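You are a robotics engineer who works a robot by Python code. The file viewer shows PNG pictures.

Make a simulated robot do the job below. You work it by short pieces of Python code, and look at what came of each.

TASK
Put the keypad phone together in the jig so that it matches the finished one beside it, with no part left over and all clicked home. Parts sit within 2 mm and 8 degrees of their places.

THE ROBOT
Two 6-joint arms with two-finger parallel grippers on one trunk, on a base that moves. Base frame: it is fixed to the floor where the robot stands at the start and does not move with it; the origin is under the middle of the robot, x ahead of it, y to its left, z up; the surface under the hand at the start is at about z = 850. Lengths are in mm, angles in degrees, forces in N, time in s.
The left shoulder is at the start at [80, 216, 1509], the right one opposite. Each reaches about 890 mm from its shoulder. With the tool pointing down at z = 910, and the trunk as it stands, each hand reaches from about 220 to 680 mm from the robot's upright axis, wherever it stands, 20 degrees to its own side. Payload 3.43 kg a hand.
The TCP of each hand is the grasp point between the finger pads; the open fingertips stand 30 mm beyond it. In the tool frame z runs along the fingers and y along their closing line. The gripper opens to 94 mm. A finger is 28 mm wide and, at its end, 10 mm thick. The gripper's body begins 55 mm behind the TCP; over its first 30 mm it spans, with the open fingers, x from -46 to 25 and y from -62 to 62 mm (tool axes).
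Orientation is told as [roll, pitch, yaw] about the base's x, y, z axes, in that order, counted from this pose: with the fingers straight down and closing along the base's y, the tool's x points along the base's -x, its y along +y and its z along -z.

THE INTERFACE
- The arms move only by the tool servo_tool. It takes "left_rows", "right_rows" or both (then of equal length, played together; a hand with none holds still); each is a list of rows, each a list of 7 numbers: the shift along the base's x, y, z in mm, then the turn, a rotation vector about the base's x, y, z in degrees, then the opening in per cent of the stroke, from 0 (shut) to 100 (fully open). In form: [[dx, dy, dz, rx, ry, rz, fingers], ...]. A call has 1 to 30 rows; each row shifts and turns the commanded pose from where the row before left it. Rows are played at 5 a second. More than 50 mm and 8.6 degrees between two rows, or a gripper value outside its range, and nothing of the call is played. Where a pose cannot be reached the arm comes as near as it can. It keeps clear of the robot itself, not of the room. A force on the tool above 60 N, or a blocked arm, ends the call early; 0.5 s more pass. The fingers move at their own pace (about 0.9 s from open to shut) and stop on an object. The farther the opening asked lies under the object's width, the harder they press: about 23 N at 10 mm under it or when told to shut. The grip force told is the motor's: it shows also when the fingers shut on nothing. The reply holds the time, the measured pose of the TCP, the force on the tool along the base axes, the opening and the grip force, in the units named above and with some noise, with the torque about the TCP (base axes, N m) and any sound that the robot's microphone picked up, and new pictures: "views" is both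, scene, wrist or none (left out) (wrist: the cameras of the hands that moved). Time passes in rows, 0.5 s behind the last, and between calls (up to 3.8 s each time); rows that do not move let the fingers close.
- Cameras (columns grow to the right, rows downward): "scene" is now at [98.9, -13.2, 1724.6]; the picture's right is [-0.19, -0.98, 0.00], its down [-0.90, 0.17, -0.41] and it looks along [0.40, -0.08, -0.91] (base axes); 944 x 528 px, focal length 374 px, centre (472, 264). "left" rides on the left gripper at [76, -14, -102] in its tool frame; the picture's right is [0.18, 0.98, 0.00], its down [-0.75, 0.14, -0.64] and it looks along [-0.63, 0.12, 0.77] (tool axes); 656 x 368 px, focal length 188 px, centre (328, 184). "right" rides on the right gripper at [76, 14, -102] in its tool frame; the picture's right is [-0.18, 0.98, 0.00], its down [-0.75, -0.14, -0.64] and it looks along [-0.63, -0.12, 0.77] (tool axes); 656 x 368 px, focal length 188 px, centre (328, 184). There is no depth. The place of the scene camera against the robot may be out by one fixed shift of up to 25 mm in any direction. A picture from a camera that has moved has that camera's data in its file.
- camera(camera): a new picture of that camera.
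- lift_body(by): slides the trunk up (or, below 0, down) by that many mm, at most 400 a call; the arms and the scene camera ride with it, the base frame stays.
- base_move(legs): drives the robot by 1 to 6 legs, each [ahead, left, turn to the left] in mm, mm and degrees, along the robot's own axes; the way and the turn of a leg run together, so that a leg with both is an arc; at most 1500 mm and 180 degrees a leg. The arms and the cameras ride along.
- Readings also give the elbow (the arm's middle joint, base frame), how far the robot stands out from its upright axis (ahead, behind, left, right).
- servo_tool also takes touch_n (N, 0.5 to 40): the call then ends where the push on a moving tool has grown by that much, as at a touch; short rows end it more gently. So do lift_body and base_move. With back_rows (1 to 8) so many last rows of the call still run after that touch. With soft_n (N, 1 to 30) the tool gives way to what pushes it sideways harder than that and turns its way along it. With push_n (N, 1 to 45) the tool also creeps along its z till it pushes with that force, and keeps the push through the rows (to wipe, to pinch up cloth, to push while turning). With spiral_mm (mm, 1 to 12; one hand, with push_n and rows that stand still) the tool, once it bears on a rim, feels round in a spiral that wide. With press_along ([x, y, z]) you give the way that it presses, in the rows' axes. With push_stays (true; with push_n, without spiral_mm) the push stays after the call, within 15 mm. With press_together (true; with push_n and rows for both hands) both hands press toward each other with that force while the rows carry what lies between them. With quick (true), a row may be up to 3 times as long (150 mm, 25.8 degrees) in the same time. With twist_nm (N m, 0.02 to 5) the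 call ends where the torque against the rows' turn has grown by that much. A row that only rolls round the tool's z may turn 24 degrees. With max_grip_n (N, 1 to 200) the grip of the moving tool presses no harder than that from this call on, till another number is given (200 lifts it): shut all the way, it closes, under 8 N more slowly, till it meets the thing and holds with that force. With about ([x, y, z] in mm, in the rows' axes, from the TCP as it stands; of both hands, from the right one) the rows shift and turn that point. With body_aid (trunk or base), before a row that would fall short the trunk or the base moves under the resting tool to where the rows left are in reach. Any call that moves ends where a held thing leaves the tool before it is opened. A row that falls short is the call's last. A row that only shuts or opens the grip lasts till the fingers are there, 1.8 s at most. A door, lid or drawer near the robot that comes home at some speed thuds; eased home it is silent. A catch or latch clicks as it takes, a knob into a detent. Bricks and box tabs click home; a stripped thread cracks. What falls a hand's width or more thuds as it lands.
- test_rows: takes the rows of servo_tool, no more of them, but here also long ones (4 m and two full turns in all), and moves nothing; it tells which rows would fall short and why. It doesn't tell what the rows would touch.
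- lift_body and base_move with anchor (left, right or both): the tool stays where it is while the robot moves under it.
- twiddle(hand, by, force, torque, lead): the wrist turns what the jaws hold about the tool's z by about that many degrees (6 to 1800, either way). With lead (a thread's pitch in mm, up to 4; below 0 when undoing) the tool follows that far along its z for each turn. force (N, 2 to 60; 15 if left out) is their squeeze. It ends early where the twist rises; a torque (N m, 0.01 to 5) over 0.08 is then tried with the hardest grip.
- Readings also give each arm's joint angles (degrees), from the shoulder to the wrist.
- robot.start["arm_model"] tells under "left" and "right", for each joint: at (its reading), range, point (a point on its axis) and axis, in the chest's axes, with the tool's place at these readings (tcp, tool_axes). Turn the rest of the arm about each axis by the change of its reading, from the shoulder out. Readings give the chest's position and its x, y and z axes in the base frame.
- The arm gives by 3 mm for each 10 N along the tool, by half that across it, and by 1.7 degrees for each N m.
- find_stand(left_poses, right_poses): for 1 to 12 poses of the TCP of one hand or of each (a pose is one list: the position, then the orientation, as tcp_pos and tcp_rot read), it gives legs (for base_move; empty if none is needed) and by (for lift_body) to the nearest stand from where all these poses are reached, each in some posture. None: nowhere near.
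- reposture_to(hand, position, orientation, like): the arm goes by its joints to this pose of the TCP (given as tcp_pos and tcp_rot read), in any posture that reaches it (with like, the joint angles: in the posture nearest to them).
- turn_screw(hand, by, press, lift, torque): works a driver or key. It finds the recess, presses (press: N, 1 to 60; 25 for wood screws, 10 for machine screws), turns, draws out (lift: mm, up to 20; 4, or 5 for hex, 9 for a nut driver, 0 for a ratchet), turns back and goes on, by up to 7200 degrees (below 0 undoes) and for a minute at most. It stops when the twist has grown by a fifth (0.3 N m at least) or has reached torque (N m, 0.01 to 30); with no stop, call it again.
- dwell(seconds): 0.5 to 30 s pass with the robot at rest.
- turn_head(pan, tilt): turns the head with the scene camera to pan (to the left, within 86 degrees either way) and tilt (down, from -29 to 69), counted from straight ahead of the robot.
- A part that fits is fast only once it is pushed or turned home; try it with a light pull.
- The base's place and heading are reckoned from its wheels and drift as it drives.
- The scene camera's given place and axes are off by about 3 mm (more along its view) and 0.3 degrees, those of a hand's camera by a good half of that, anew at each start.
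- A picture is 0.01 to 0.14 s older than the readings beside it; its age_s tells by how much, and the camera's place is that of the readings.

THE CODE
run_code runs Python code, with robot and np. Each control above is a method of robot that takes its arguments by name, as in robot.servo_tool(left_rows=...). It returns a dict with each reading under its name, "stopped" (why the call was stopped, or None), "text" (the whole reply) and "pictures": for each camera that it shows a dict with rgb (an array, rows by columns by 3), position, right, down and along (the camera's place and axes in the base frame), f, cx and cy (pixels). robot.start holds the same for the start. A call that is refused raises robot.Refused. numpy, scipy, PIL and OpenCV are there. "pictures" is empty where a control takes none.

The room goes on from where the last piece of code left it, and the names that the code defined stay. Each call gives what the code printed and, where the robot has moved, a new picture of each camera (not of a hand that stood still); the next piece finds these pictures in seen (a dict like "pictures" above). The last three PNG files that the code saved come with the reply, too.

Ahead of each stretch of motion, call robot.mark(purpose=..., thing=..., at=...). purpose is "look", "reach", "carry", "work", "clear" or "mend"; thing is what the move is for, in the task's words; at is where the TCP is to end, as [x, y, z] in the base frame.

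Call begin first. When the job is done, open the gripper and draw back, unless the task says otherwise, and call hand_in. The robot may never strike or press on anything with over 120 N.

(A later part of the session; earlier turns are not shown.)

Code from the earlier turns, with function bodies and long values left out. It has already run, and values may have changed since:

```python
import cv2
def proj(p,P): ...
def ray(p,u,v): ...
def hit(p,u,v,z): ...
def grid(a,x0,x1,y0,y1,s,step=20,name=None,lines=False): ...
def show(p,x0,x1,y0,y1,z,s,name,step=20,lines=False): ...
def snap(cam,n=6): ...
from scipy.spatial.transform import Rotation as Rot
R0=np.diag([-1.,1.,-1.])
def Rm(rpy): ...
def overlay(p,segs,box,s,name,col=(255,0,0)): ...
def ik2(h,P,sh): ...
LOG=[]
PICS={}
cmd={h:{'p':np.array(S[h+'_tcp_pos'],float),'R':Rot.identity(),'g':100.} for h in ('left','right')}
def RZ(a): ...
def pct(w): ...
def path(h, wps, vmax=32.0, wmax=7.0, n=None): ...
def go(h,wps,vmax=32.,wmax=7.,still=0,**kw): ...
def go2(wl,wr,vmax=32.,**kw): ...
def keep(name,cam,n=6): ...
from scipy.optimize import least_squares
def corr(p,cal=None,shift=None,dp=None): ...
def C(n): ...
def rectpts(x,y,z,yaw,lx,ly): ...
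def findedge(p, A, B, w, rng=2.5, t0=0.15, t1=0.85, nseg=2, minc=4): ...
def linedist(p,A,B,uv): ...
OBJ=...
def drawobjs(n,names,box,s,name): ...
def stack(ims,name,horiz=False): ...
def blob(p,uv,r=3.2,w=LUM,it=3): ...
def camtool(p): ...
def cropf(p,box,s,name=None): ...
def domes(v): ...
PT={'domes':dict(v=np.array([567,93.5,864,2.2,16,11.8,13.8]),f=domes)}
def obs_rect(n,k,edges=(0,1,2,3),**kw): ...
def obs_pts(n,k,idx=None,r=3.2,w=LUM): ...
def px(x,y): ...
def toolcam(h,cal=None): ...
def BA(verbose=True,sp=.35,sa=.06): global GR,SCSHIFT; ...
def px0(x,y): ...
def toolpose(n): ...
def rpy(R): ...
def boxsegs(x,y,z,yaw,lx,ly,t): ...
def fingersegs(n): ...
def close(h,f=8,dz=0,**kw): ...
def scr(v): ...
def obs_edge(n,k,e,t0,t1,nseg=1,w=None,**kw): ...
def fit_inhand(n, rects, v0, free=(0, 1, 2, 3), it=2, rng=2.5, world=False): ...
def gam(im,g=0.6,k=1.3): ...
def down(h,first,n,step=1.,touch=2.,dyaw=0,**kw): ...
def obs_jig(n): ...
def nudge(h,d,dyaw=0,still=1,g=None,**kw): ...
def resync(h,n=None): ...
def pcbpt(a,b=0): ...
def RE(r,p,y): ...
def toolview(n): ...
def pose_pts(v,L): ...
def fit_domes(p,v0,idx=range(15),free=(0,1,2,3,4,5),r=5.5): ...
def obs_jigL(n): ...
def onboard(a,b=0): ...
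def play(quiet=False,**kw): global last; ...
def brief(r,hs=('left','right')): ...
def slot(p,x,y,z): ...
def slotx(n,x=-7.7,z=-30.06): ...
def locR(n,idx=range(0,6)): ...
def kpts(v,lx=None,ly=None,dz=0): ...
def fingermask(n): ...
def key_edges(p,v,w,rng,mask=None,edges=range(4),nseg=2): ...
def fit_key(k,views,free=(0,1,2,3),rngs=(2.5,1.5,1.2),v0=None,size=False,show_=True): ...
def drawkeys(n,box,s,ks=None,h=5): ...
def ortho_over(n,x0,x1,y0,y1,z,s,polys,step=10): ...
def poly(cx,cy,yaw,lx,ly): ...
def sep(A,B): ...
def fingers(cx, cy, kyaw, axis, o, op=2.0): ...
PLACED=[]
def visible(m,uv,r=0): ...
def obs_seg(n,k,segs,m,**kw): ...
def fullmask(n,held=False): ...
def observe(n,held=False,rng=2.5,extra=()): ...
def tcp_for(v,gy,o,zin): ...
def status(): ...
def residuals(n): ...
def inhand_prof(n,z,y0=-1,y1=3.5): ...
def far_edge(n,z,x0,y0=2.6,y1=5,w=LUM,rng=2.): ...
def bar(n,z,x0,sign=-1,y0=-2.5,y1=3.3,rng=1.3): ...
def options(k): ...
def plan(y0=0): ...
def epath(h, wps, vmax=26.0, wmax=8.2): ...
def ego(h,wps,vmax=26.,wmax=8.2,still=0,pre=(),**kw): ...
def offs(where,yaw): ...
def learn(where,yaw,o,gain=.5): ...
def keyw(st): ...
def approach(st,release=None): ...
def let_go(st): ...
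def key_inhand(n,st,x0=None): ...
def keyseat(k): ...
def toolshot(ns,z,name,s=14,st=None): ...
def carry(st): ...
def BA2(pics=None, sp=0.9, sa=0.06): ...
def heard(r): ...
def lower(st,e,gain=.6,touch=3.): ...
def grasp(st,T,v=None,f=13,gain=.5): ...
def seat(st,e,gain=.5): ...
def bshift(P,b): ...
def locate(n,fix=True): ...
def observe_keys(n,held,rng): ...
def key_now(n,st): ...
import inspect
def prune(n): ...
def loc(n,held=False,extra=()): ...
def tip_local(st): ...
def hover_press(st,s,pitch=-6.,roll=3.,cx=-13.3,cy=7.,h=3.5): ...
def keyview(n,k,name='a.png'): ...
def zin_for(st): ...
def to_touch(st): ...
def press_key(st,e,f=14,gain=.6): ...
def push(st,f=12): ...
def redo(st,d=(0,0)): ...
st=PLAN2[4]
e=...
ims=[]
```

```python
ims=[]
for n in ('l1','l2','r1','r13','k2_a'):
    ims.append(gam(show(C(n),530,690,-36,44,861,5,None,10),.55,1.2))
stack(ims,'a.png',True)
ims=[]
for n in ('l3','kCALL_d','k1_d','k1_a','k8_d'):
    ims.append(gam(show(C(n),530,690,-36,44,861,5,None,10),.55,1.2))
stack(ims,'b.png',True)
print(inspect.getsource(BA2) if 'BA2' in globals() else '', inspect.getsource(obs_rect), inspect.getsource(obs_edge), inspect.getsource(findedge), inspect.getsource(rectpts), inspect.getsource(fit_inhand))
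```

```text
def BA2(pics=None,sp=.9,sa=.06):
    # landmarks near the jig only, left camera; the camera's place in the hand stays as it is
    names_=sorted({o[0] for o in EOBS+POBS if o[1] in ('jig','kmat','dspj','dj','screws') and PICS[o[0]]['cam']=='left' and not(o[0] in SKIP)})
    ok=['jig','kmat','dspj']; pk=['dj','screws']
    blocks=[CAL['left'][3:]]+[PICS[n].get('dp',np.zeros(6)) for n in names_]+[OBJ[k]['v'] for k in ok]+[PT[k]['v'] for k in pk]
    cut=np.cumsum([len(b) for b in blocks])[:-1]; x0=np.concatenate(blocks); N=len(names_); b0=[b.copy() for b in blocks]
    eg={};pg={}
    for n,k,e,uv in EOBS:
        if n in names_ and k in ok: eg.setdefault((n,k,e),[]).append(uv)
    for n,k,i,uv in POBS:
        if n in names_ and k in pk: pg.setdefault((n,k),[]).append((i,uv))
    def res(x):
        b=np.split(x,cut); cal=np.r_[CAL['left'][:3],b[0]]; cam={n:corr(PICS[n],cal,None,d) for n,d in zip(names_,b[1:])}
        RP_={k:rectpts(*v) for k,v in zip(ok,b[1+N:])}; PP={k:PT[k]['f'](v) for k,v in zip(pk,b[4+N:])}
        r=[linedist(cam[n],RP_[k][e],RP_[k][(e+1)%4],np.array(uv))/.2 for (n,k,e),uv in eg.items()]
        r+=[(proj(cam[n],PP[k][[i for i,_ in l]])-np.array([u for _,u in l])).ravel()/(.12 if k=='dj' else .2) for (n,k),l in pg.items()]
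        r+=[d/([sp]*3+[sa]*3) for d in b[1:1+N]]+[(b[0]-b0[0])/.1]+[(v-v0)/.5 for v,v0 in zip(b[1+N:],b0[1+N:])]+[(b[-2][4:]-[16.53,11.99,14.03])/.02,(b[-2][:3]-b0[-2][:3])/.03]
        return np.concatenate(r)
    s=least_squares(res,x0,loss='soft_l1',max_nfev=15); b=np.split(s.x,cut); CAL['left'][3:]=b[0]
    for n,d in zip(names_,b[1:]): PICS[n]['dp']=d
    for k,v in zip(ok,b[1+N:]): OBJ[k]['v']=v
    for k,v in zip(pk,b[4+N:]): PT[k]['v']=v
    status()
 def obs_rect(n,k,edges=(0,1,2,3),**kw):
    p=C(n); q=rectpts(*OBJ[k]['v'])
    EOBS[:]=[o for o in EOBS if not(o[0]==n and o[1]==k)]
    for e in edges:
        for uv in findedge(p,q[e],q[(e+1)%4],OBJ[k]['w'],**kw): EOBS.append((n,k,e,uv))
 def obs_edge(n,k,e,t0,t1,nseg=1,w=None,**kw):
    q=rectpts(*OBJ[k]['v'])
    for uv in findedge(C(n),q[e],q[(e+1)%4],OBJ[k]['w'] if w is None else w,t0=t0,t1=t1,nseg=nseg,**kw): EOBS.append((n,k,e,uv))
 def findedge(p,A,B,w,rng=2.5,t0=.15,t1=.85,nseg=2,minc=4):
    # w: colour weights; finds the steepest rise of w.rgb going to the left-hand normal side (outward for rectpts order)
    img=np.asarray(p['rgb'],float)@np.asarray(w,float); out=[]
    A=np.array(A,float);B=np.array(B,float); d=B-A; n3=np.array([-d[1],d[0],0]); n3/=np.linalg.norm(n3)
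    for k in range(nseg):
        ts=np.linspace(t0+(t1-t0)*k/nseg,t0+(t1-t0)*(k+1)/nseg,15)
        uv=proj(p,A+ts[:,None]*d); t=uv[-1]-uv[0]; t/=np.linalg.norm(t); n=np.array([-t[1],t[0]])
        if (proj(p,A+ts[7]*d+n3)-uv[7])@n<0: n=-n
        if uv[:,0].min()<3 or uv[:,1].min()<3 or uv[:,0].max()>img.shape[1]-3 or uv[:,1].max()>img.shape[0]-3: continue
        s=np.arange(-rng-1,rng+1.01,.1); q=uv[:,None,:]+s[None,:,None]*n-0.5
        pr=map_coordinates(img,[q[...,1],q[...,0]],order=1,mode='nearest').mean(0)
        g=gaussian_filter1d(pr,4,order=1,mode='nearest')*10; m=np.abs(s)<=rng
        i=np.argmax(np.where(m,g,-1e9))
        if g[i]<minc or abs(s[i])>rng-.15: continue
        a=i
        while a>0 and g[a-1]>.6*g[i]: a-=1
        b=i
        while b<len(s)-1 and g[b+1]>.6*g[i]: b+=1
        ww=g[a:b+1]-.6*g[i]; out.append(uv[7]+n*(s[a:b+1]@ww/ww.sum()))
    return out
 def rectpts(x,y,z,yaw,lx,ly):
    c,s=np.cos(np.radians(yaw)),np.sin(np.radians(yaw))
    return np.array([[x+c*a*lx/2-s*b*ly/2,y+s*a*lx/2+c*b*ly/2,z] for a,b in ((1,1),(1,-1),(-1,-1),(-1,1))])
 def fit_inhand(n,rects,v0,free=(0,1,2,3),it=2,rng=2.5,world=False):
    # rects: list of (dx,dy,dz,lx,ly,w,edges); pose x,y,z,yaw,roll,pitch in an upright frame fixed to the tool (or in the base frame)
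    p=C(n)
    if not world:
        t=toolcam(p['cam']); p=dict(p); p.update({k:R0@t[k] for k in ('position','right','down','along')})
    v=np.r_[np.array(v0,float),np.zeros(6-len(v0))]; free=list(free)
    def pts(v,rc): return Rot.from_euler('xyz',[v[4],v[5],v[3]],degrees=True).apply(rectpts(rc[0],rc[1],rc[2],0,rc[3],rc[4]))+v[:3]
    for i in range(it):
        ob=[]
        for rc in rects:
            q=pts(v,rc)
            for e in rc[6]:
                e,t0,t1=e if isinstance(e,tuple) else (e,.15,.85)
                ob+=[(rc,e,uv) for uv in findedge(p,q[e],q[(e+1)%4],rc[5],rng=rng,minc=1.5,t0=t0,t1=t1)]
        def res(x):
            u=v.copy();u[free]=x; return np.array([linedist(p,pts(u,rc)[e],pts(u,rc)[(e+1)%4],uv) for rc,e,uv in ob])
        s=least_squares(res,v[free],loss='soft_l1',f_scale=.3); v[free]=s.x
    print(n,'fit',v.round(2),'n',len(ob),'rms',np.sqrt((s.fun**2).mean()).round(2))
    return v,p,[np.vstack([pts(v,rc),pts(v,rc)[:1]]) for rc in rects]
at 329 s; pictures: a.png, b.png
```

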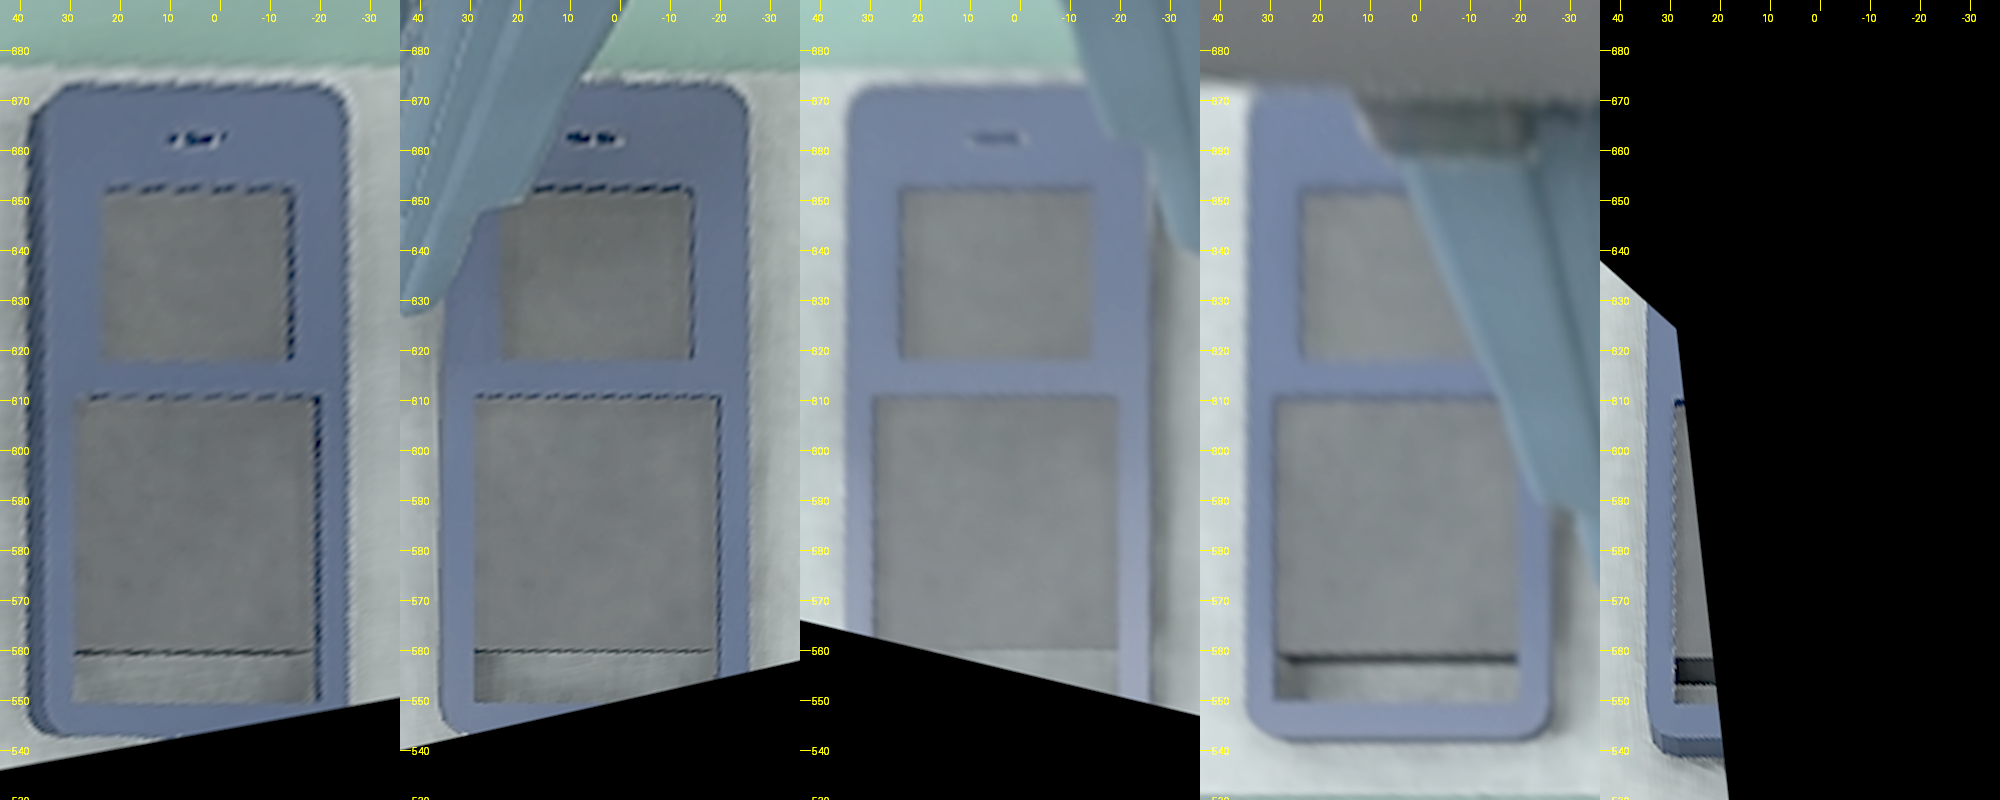

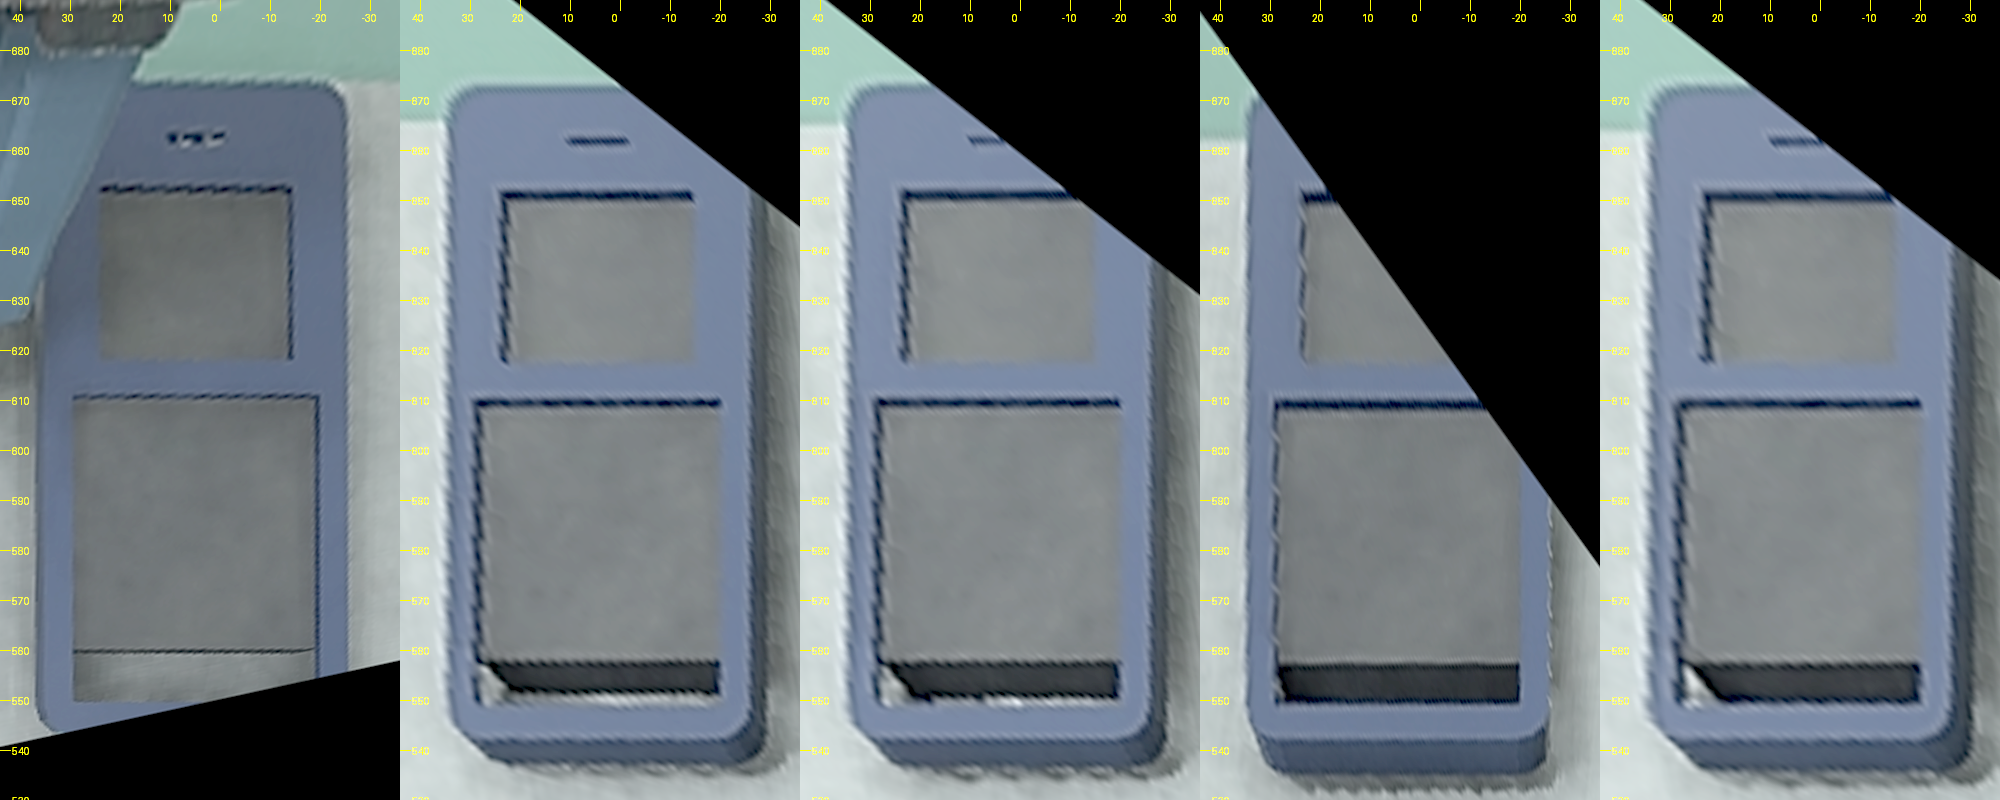

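```python
BR=np.array([-1.,0,1.])
def shell_rects(v,d):
    # d: outer lx,ly ; keypad cx,lx,ly ; display cx,lx,ly
    R_=Rot.from_euler('z',v[3],degrees=True)
    return [R_.apply(rectpts(cx,0,0,0,lx,ly))+v[:3] for cx,lx,ly in ((0,d[0],d[1]),(d[2],d[3],d[4]),(d[5],d[6],d[7]))]
SV=np.array([607.8,4.4,861.,0.1]); SD=np.array([131,60.7,-27.3,61.6,49.5,27.6,34.7,39.])
views=['l1','l2','l3','l4','r1','r2','r13','r14','kCALL_d','kCALL_e','k1_d','k1_e','k1_a','k8_d','k#_d']
for it in range(2):
    ob=[]; Q=shell_rects(SV,SD)
    for n in views:
        p=C(n); m=fullmask(n) if 'read' in PICS[n] else None
        for j,q in enumerate(Q):
            for e_ in range(4):
                A,B=q[e_],q[(e_+1)%4]; d_=B-A; nr=np.array([-d_[1],d_[0],0]); nr/=np.linalg.norm(nr)
                side=(p['position']-A)@nr
                if (j==0 and side>0) or (j>0 and side<0): continue
                for t0,t1 in ((.12,.37),(.37,.63),(.63,.88)):
                    if all(((A+d_*t)-p['position'])@p['along']>30 and visible(m,proj(p,A+d_*t),2) for t in (t0,(t0+t1)/2,t1)):
                        ob+=[(n,j,e_,uv) for uv in findedge(p,A,B,-BR if j==0 else BR,rng=2,t0=t0,t1=t1,nseg=1,minc=3)]
    cams={n:C(n) for n in views}
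    def res(x):
        Q=shell_rects(x[:4],x[4:12]); sh=x[12:].reshape(-1,3)
        r_=[linedist(cams[n],Q[j][e_]+sh[views.index(n)],Q[j][(e_+1)%4]+sh[views.index(n)],uv)/.2 for n,j,e_,uv in ob]
        return np.r_[r_,x[12:]/.3]
    s=least_squares(res,np.r_[SV,SD,np.zeros(3*len(views))],loss='soft_l1'); SV,SD=s.x[:4],s.x[4:12]
    print(SV.round(2),SD.round(2),len(ob),np.sqrt((s.fun[:len(ob)]**2).mean()).round(2))
from collections import Counter
print(Counter((j,e_) for n,j,e_,uv in ob))
p=cmd['left']['p']
print(robot.test_rows(left_rows=[[0,0,16,-2.5,0,0,80],[608-p[0],4-p[1],0,0,0,0,80],[0,0,-32,0,0,0,80]])['text'])
ims=[gam(show(C(n),355,500,-200,-125,z,6,None,10),.55,1.2) for n,z in (('kEND_h',866),('k6_a',866),('k0_a',866),('k#_a',866))]
stack(ims,'a.png',True)
```

```text
[610.91   4.73 860.54  -0.06] [124.29  60.74 -33.14  56.14  49.17  29.5   44.51  38.55] 181 0.38
[610.95   4.75 860.59  -0.06] [124.1   60.65 -33.54  55.49  49.23  29.19  44.05  38.67] 179 0.4
Counter({(2, 2): 40, (1, 2): 30, (0, 3): 30, (1, 1): 27, (2, 1): 15, (0, 1): 12, (1, 3): 12, (2, 3): 7, (0, 0): 6})
every row is in reach
at 329 s; pictures: scene, a.png
```

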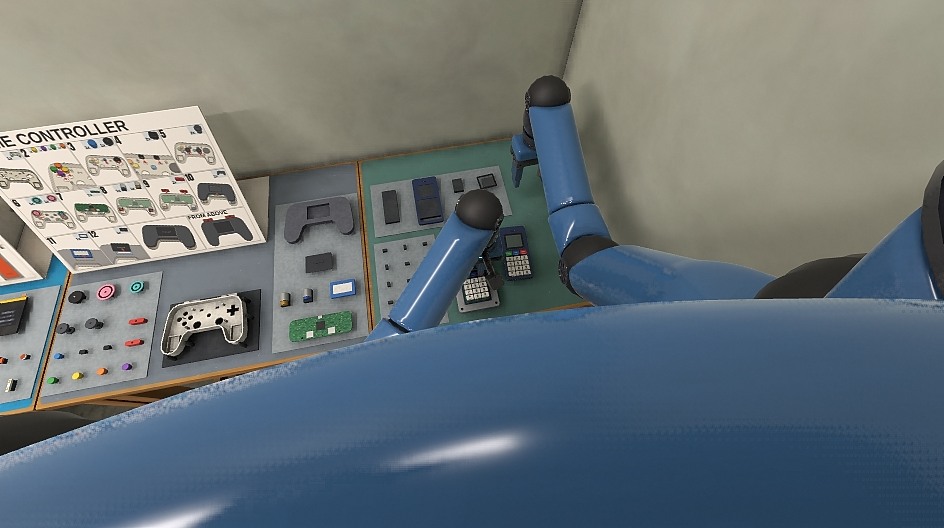

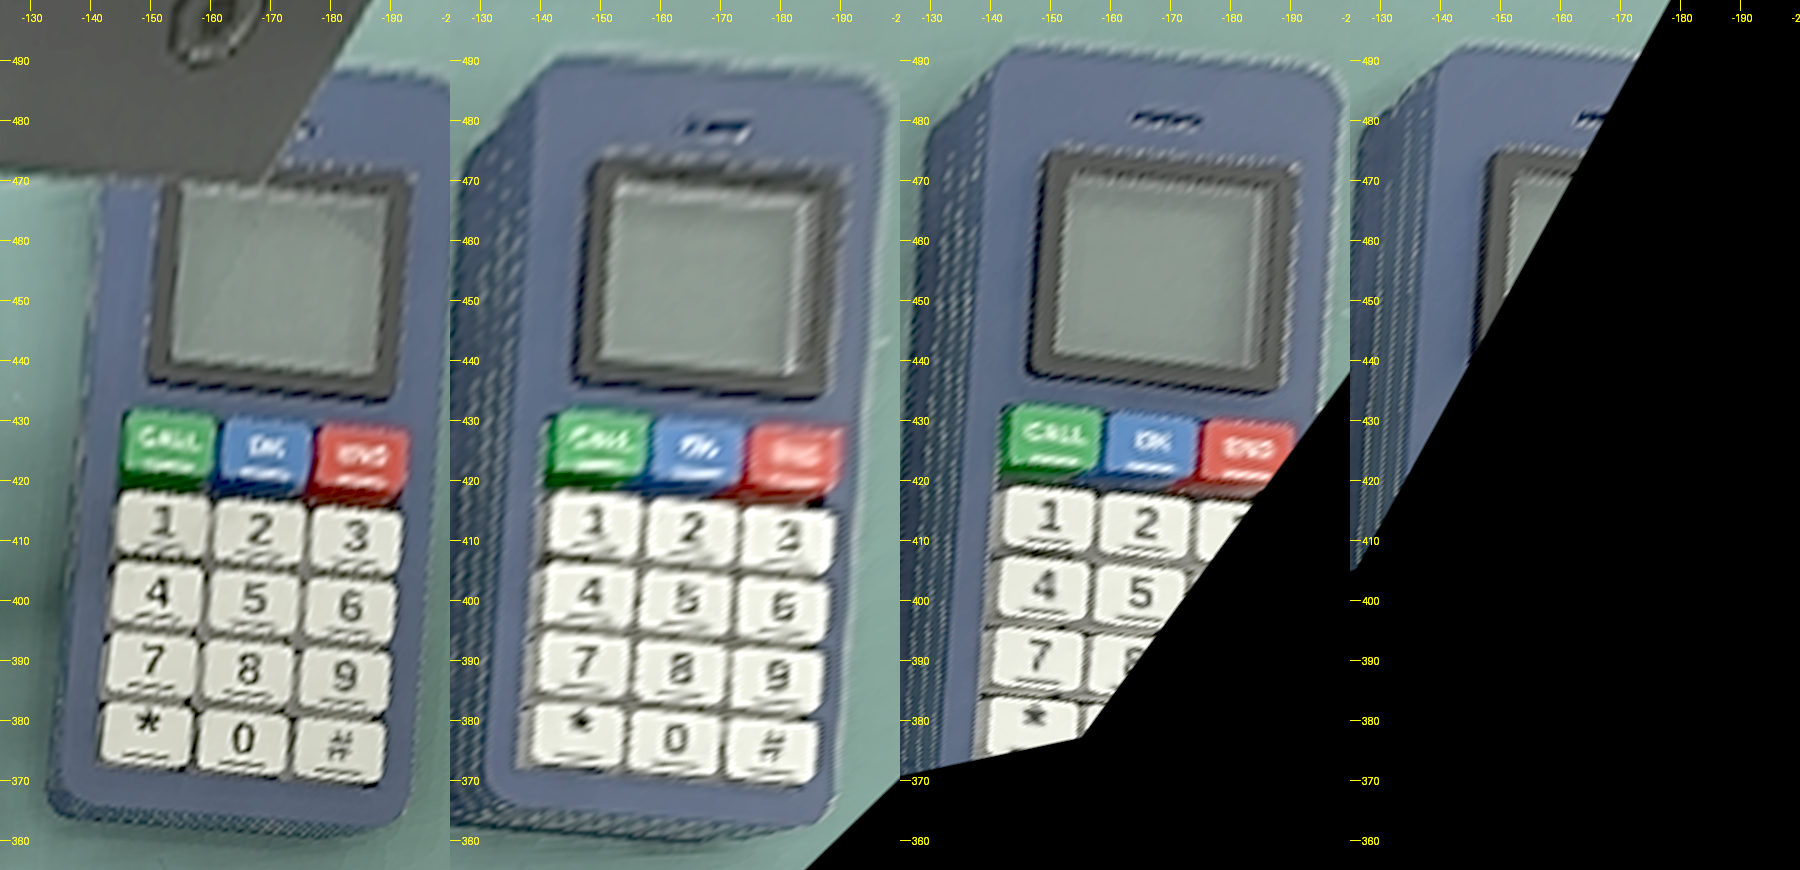

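```python
SV=np.array([607.7,4.75,860.6,-0.06]); SD=np.array([130.65,60.65,-27.45,61.2,49.2,27.75,34.7,38.7])
tg=np.array([607.7,4.75,860.6+29.0]); p=cmd['left']['p'].copy()
robot.mark(purpose='reach',thing='front shell',at=list(tg))
c=tg-np.array([-1.,.8,-.6])
r=ego('left',[([p[0],p[1],918],None,None),([c[0]-25,c[1]-6,921],[0,-.1,0],74),(c+[0,0,13],None,None)],vmax=30,still=2)
keep('s_a','left'); T,R=toolpose('s_a'); print(T,rpy(R))
def shell_fit(n,v0,free=(0,1,3),world=False,rng=2.,held=False,use=None):
    p=C(n); m=fullmask(n)
    if not world:
        t=toolcam(p['cam']); p=dict(p); p.update({k:R0@t[k] for k in ('position','right','down','along')})
    v=np.r_[np.array(v0,float),np.zeros(6-len(v0))]; free=list(free)
    def rects(v): 
        R_=Rot.from_euler('xyz',[v[4],v[5],v[3]],degrees=True)
        return [R_.apply(rectpts(cx,0,0,0,lx,ly))+v[:3] for cx,lx,ly in ((0,SD[0],SD[1]),(SD[2],SD[3],SD[4]),(SD[5],SD[6],SD[7]))]
    for it in range(3):
        ob=[]
        for j,q in enumerate(rects(v)):
            for e_ in range(4):
                if use and (j,e_) not in use: continue
                A,B=q[e_],q[(e_+1)%4]; d_=B-A; nr=np.array([-d_[1],d_[0],0]); nr/=np.linalg.norm(nr); side=(p['position']-A)@nr
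                if (j==0 and side>0) or (j>0 and side<0): continue
                ts=np.linspace(.08,.92,int(np.linalg.norm(d_)/11)+1)
                for t0,t1 in zip(ts[:-1],ts[1:]):
                    if all(((A+d_*t)-p['position'])@p['along']>30 and visible(m,proj(p,A+d_*t),2) for t in (t0,(t0+t1)/2,t1)):
                        ob+=[(j,e_,uv) for uv in findedge(p,A,B,-BR if j==0 else BR,rng=rng,t0=t0,t1=t1,nseg=1,minc=3)]
        def res(x):
            u=v.copy(); u[free]=x; Q=rects(u); return np.array([linedist(p,Q[j][e_],Q[j][(e_+1)%4],uv) for j,e_,uv in ob])
        s=least_squares(res,v[free],loss='soft_l1',f_scale=.25); v[free]=s.x
    d={}
    for (j,e_,uv),x in zip(ob,s.fun): d.setdefault((j,e_),[]).append(round(float(x),2))
    print(n,'shell',v.round(2),d)
    return v,p,rects(v)
q=(R@R0).T@(SV[:3]-T); print(q)
v,pp,Q=shell_fit('s_a',np.r_[q,SV[3]-rpy(R)[2]],free=(0,1,2,3))
gam(ortho_over('s_a',530,690,-50,60,860.6,7,[(q_,(255,0,0)) for q_ in shell_rects(SV,SD)]),.6,1.2).save('a.png')
```

```text
t=331.9  | left p=[608.3, 6.1, 902.2] r=[-0.2, -0.1, 0.2] F=[0.7, -0.6, 0.3] w=73.8 gf=0.0 
[609.20104435   4.94366508 903.26975202] [-0.05160709 -0.13640081  0.17643946]
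[ -1.60321073  -0.1506118  -42.66620922]
s_a shell [ -1.21  -0.61 -41.86  -0.39   0.     0.  ] {(0, 0): [-0.01, -0.14, -0.16], (0, 1): [0.14, 0.07, 0.02, -0.01, 0.04, -0.06, -0.07, -0.01, -0.03, -0.07, -0.06], (0, 3): [-0.09, -0.11, -0.03, -0.01, -0.07, 0.12, 0.12, 0.05, -0.01], (1, 2): [0.04, 0.01, 0.06, 0.04], (2, 2): [-0.13, -0.22, -0.24]}
at 332 s; pictures: scene, left, a.png
```

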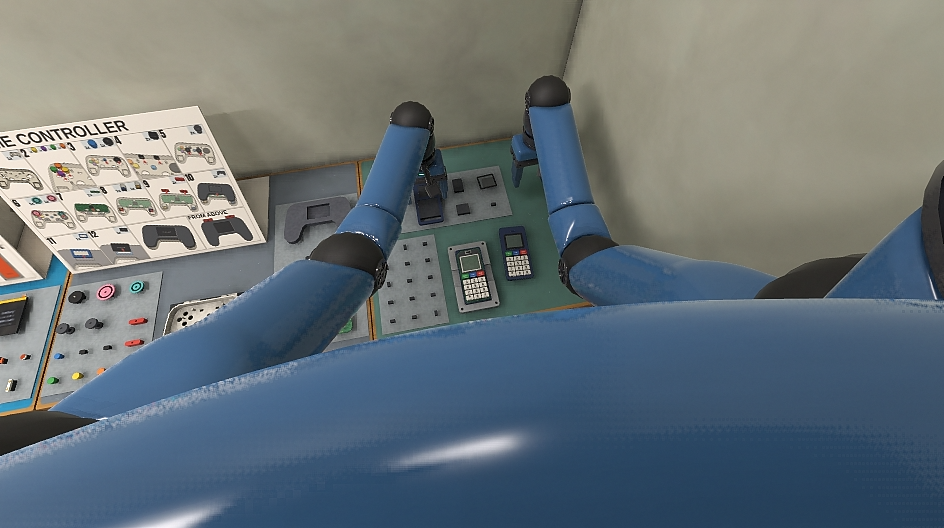

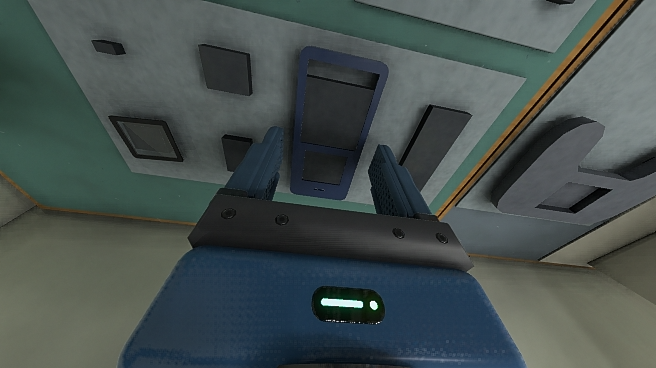

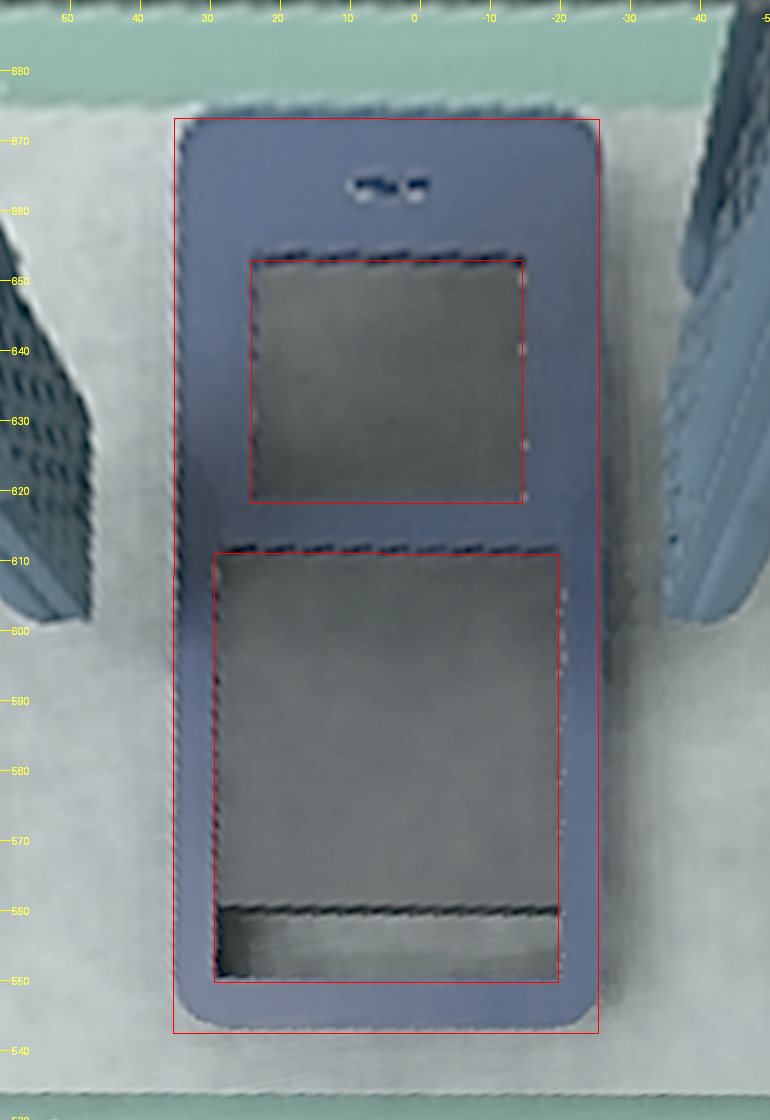

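```python
SD[0]=130.1; SD[2]=-27.75; SD[5]=27.45   # middle moved 0.3 ahead
c=cmd['left']['p']+[-.7,-.6,-14.4]
r=ego('left',[(c+[0,0,7],[0,-.1,-.35],66),(c,None,None)],vmax=4,wmax=2.5,still=1,touch_n=4)
keep('s_b','left'); v,pp,Q=shell_fit('s_b',[0,0,-27.5,0],free=(0,1,2,3))
if not r['stopped']:
    r=close('left',18); keep('s_c','left'); v,pp,Q=shell_fit('s_c',v,free=(0,1,2,3))
    gam(show(toolview('s_c'),-75,75,-50,50,v[2],7,None,10),.6,1.2).save('a.png')
```

```text
t=333.5  | left p=[608.6, 4.1, 888.1] r=[-0.2, -0.1, -0.5] F=[0.6, 0.0, -0.1] w=65.5 gf=0.0 
s_b shell [ -0.69   0.37 -27.14   0.16   0.     0.  ] {(0, 1): [0.14, 0.09, -0.02, -0.01, -0.15, -0.13, -0.07, -0.09], (0, 3): [-0.18, -0.14, -0.15, 0.05, 0.08, 0.02], (1, 2): [0.04, 0.05, -0.0, 0.11], (2, 2): [-0.1, -0.18, -0.14]}
t=334.7  | left p=[608.2, 4.1, 887.7] r=[-0.1, 0.0, -0.5] F=[0.8, -0.1, 0.8] w=60.3 gf=18.6 
s_c shell [ -1.04  -0.26 -26.7   -0.02   0.     0.  ] {(0, 1): [-0.08, -0.09, -0.07], (0, 3): [-0.11, -0.05, -0.14, 0.01, -0.01, 0.01], (1, 2): [0.04, 0.07, 0.01, 0.06], (2, 2): [-0.06, -0.12, -0.2]}
at 335 s; pictures: scene, left, a.png
```

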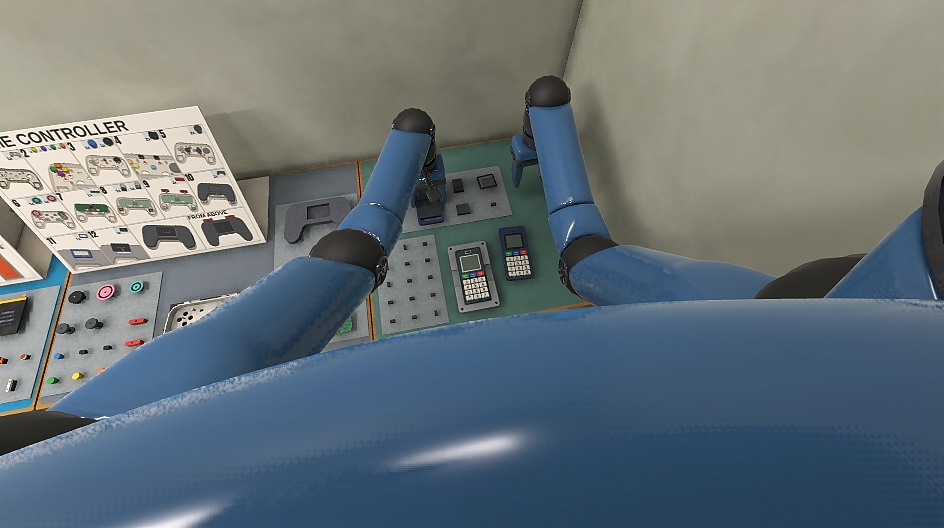

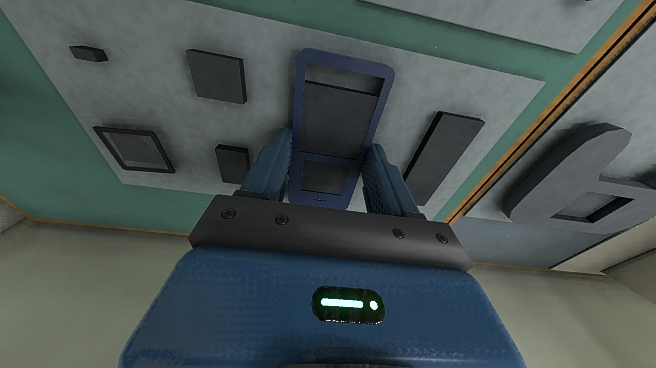

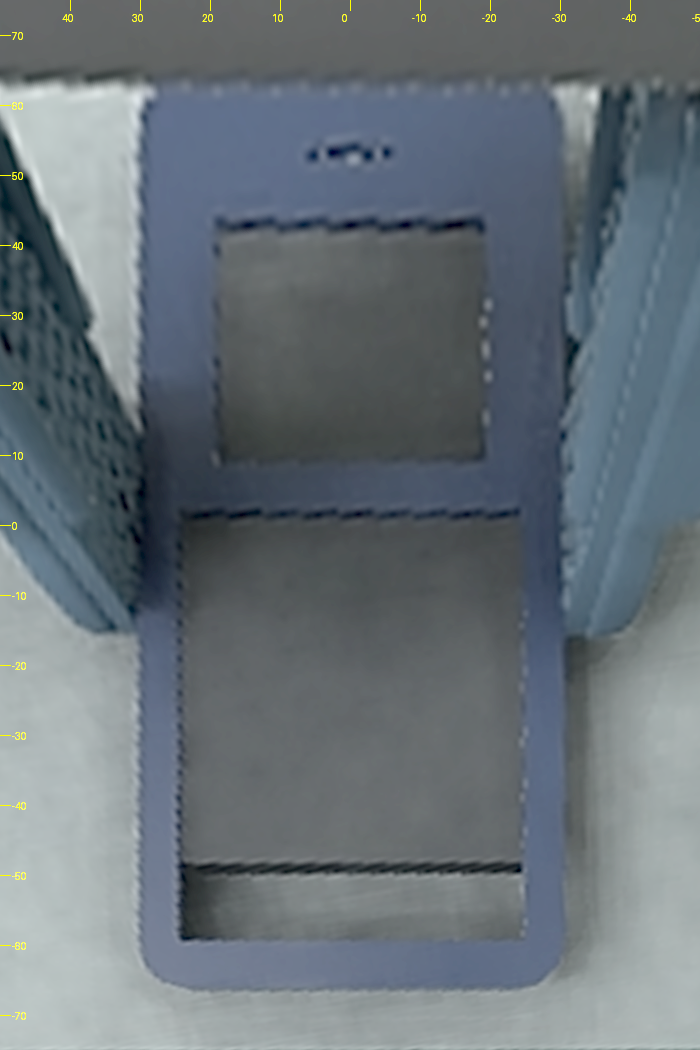

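```python
SIN=v.copy()
seatS=np.r_[onboard(25-SD[2],0),869.6]; yawS=PT['dj']['v'][3]-.1
tg=seatS-RZ(yawS).apply(SIN[:3]); print(seatS,tg,yawS)
robot.mark(purpose='carry',thing='front shell',at=list(tg))
c=tg-np.array([-.9,1.,-.6]); p=cmd['left']['p'].copy()
r=ego('left',[([p[0],p[1],p[2]+14],None,None),([p[0]-15,p[1]-5,921],None,None),([c[0]+12,c[1]+4,921],[0,-.1,yawS-.05],None),(c+[0,0,10],None,None)],vmax=24,still=3)
n='s_d'; keep(n,'left')
v,pp,Q=shell_fit(n,SIN,free=(0,1,2,3))
gam(show(toolview(n),-90,75,-55,55,v[2],6,None,10),.6,1.2).save('a.png')
```

```text
[392.51284587 -65.38124879 869.6       ] [393.55237275 -65.11839954 896.30133669] 0.1763140612596578
t=338.0  | left p=[393.5, -64.9, 905.0] r=[0.0, -0.2, 0.2] F=[0.0, 1.1, 0.1] w=60.3 gf=18.5 
s_d shell [ -1.09  -0.22 -26.8    0.02   0.     0.  ] {(0, 1): [-0.04, -0.02, -0.04], (0, 3): [-0.07, -0.02, -0.04, 0.02, 0.05, -0.06], (1, 2): [-0.0, 0.04, 0.03, 0.0], (2, 2): [0.03, -0.08, -0.09]}
at 338 s; pictures: scene, left, a.png
```

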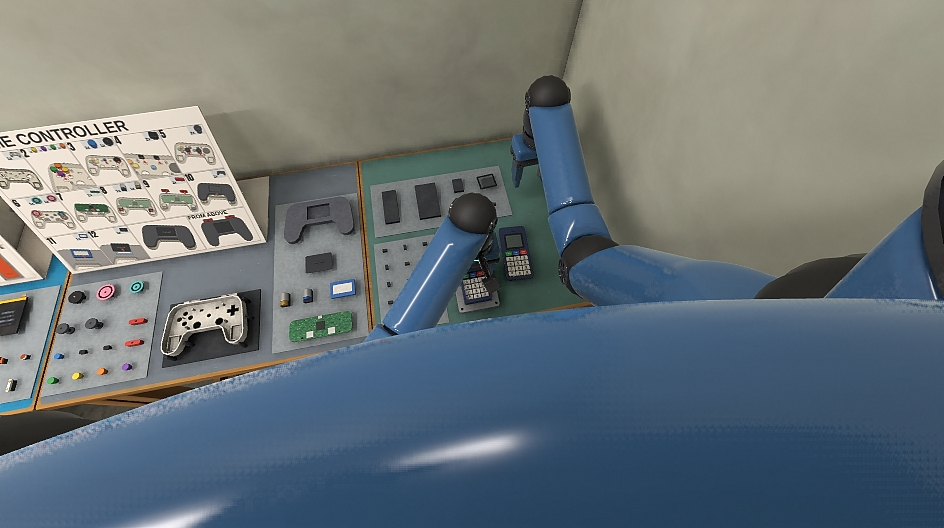

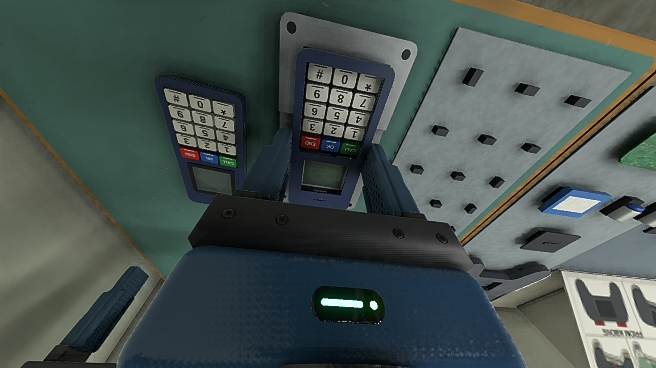

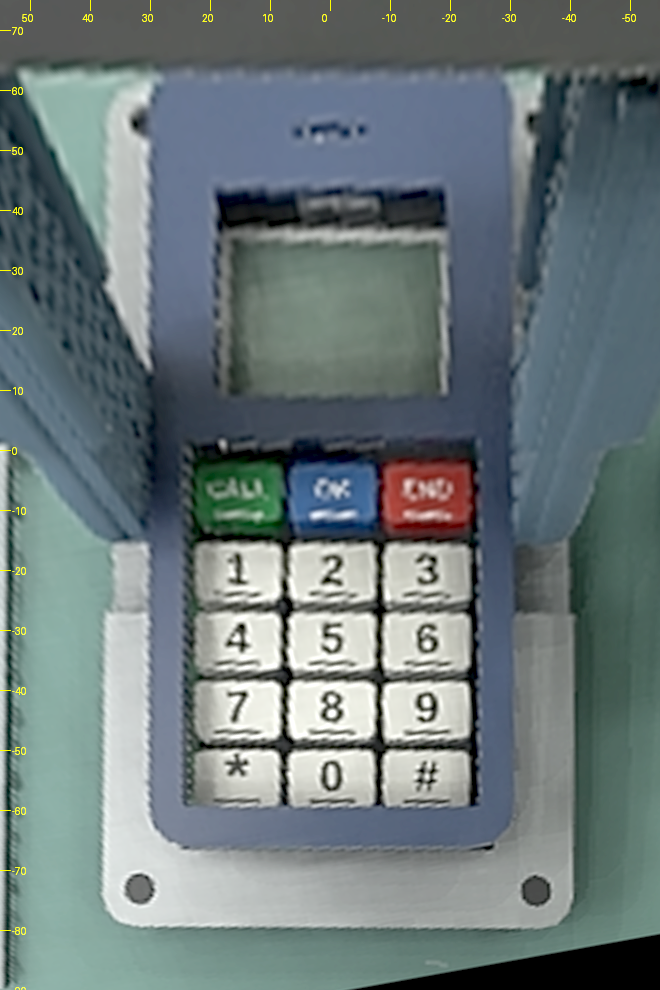

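```python
fullmask0=fullmask
def locS(n,v):
    global fullmask
    t=toolcam('left'); t=dict(t); t.update({k:R0@t[k] for k in ('position','right','down','along')})
    R_=Rot.from_euler('xyz',[v[4],v[5],v[3]],degrees=True)
    def hull(m,P,val): cv2.fillConvexPoly(m,cv2.convexHull(np.round(proj(t,R_.apply(P)+v[:3])-.5).astype(np.int32)),val)
    ms=np.zeros((368,656),np.uint8); hull(ms,np.vstack([rectpts(0,0,z,0,SD[0]+.5,SD[1]+.5) for z in (0,-4.6)]),1); hull(ms,rectpts(SD[2],0,0,0,SD[3],SD[4]),0)
    def fm(n,held=False):
        return fullmask0(n,False)|ms
    fullmask=fm
    try: T,R=loc(n)
    finally: fullmask=fullmask0
    P=T+R@R0@v[:3]; b=PICS[n]['bs']; e=bshift(seatS,b)-P; ey=PT['dj']['v'][3]+b[2]-(rpy(R)[2]+v[3])
    print('shell to seat',e.round(2),'yaw',round(ey,2),'off',(T-cmd['left']['p']).round(2),'keys',len(PICS[n]['kobs'])); return e,ey
e,ey=locS(n,v)
b=PICS[n]['bs']; pl=[(bshift(kpts(keyseat(k2)),b),(255,0,0)) for k2 in PLACED]
gam(ortho_over(n,318,405,-105,-25,871.85,11,pl),.8,1.1).save('a.png'); residuals(n)
```

```text
s_d tool [393.46 -65.09 905.38] [-0.02 -0.22  0.21] board [ 0.08  0.45 -0.18] rms 0.36 51
shell to seat [ 0.13  0.39 -8.97] yaw -0.13 off [-1.    1.03 -1.52] keys 22
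{('kmat', 1): [0.01, 0.01, -0.05], ('kmat', 2): [-0.12, 0.01, -0.0, -0.02, -0.0, -0.07, 0.02, 0.03], ('kmat', 3): [-0.05, -0.03, 0.02, 0.01, 0.05, 0.04, 0.08], ('jig', 1): [-0.04, 0.07], ('jig', 3): [0.04, 0.02], ('jig', 2): [0.09, 0.17, 0.16], ('screws', 2): [0.0, 0.14], ('screws', 3): [-0.06, 0.1]}
at 338 s; pictures: a.png
```

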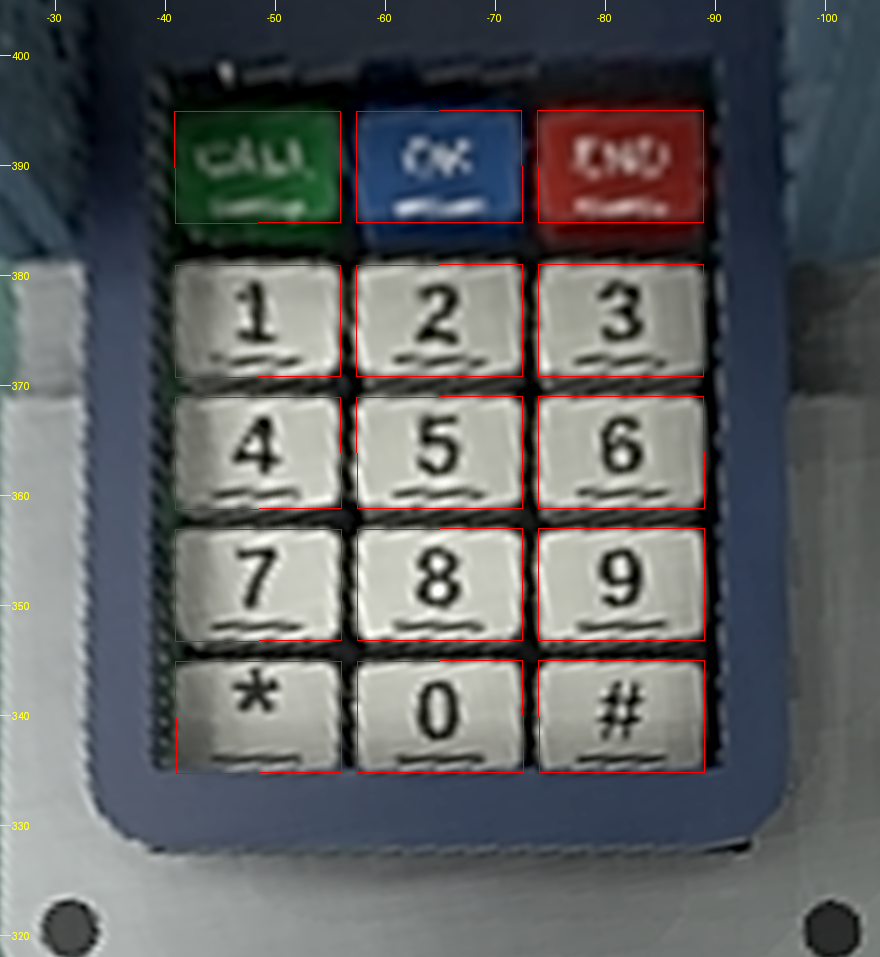

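```python
g=cmd['left']['g']
rows=[[e[0]*.7,e[1]*.7,-2,0,0,ey*.7,g],[0,0,-1.5,0,0,0,g]]+[[0,0,-.6,0,0,0,g]]*17
r=play(left_rows=rows,touch_n=3.)
n='s_e'; keep(n,'left'); v,pp,Q=shell_fit(n,SIN,free=(0,1,2,3)); e,ey=locS(n,v)
gam(show(toolview(n),-90,75,-55,55,v[2],6,None,10),.6,1.2).save('a.png')
```

```text
t=341.0 stopped in row 12 (left hand): the force on the tool changed by as muc | left p=[393.1, -65.3, 896.8] r=[0.0, -0.1, 0.2] F=[-1.0, 0.4, 1.0] w=60.3 gf=17.6 HEARD: SNAP
s_e shell [ -0.78  -0.2  -26.98   0.07   0.     0.  ] {(0, 1): [-0.2, -0.18, -0.14], (0, 3): [-0.25, -0.16, -0.17, 0.0, -0.02, -0.01], (1, 2): [0.08, 0.04, 0.07, 0.15], (2, 2): [-0.29, -0.3, -0.34]}
s_e tool [393.76 -65.13 897.69] [ 0.01 -0.14  0.19] board [ 0.45  0.23 -0.06] rms 0.39 54
shell to seat [-0.09  0.18 -1.11] yaw -0.05 off [-0.79  0.71  0.89] keys 26
at 341 s; pictures: scene, left, a.png
```

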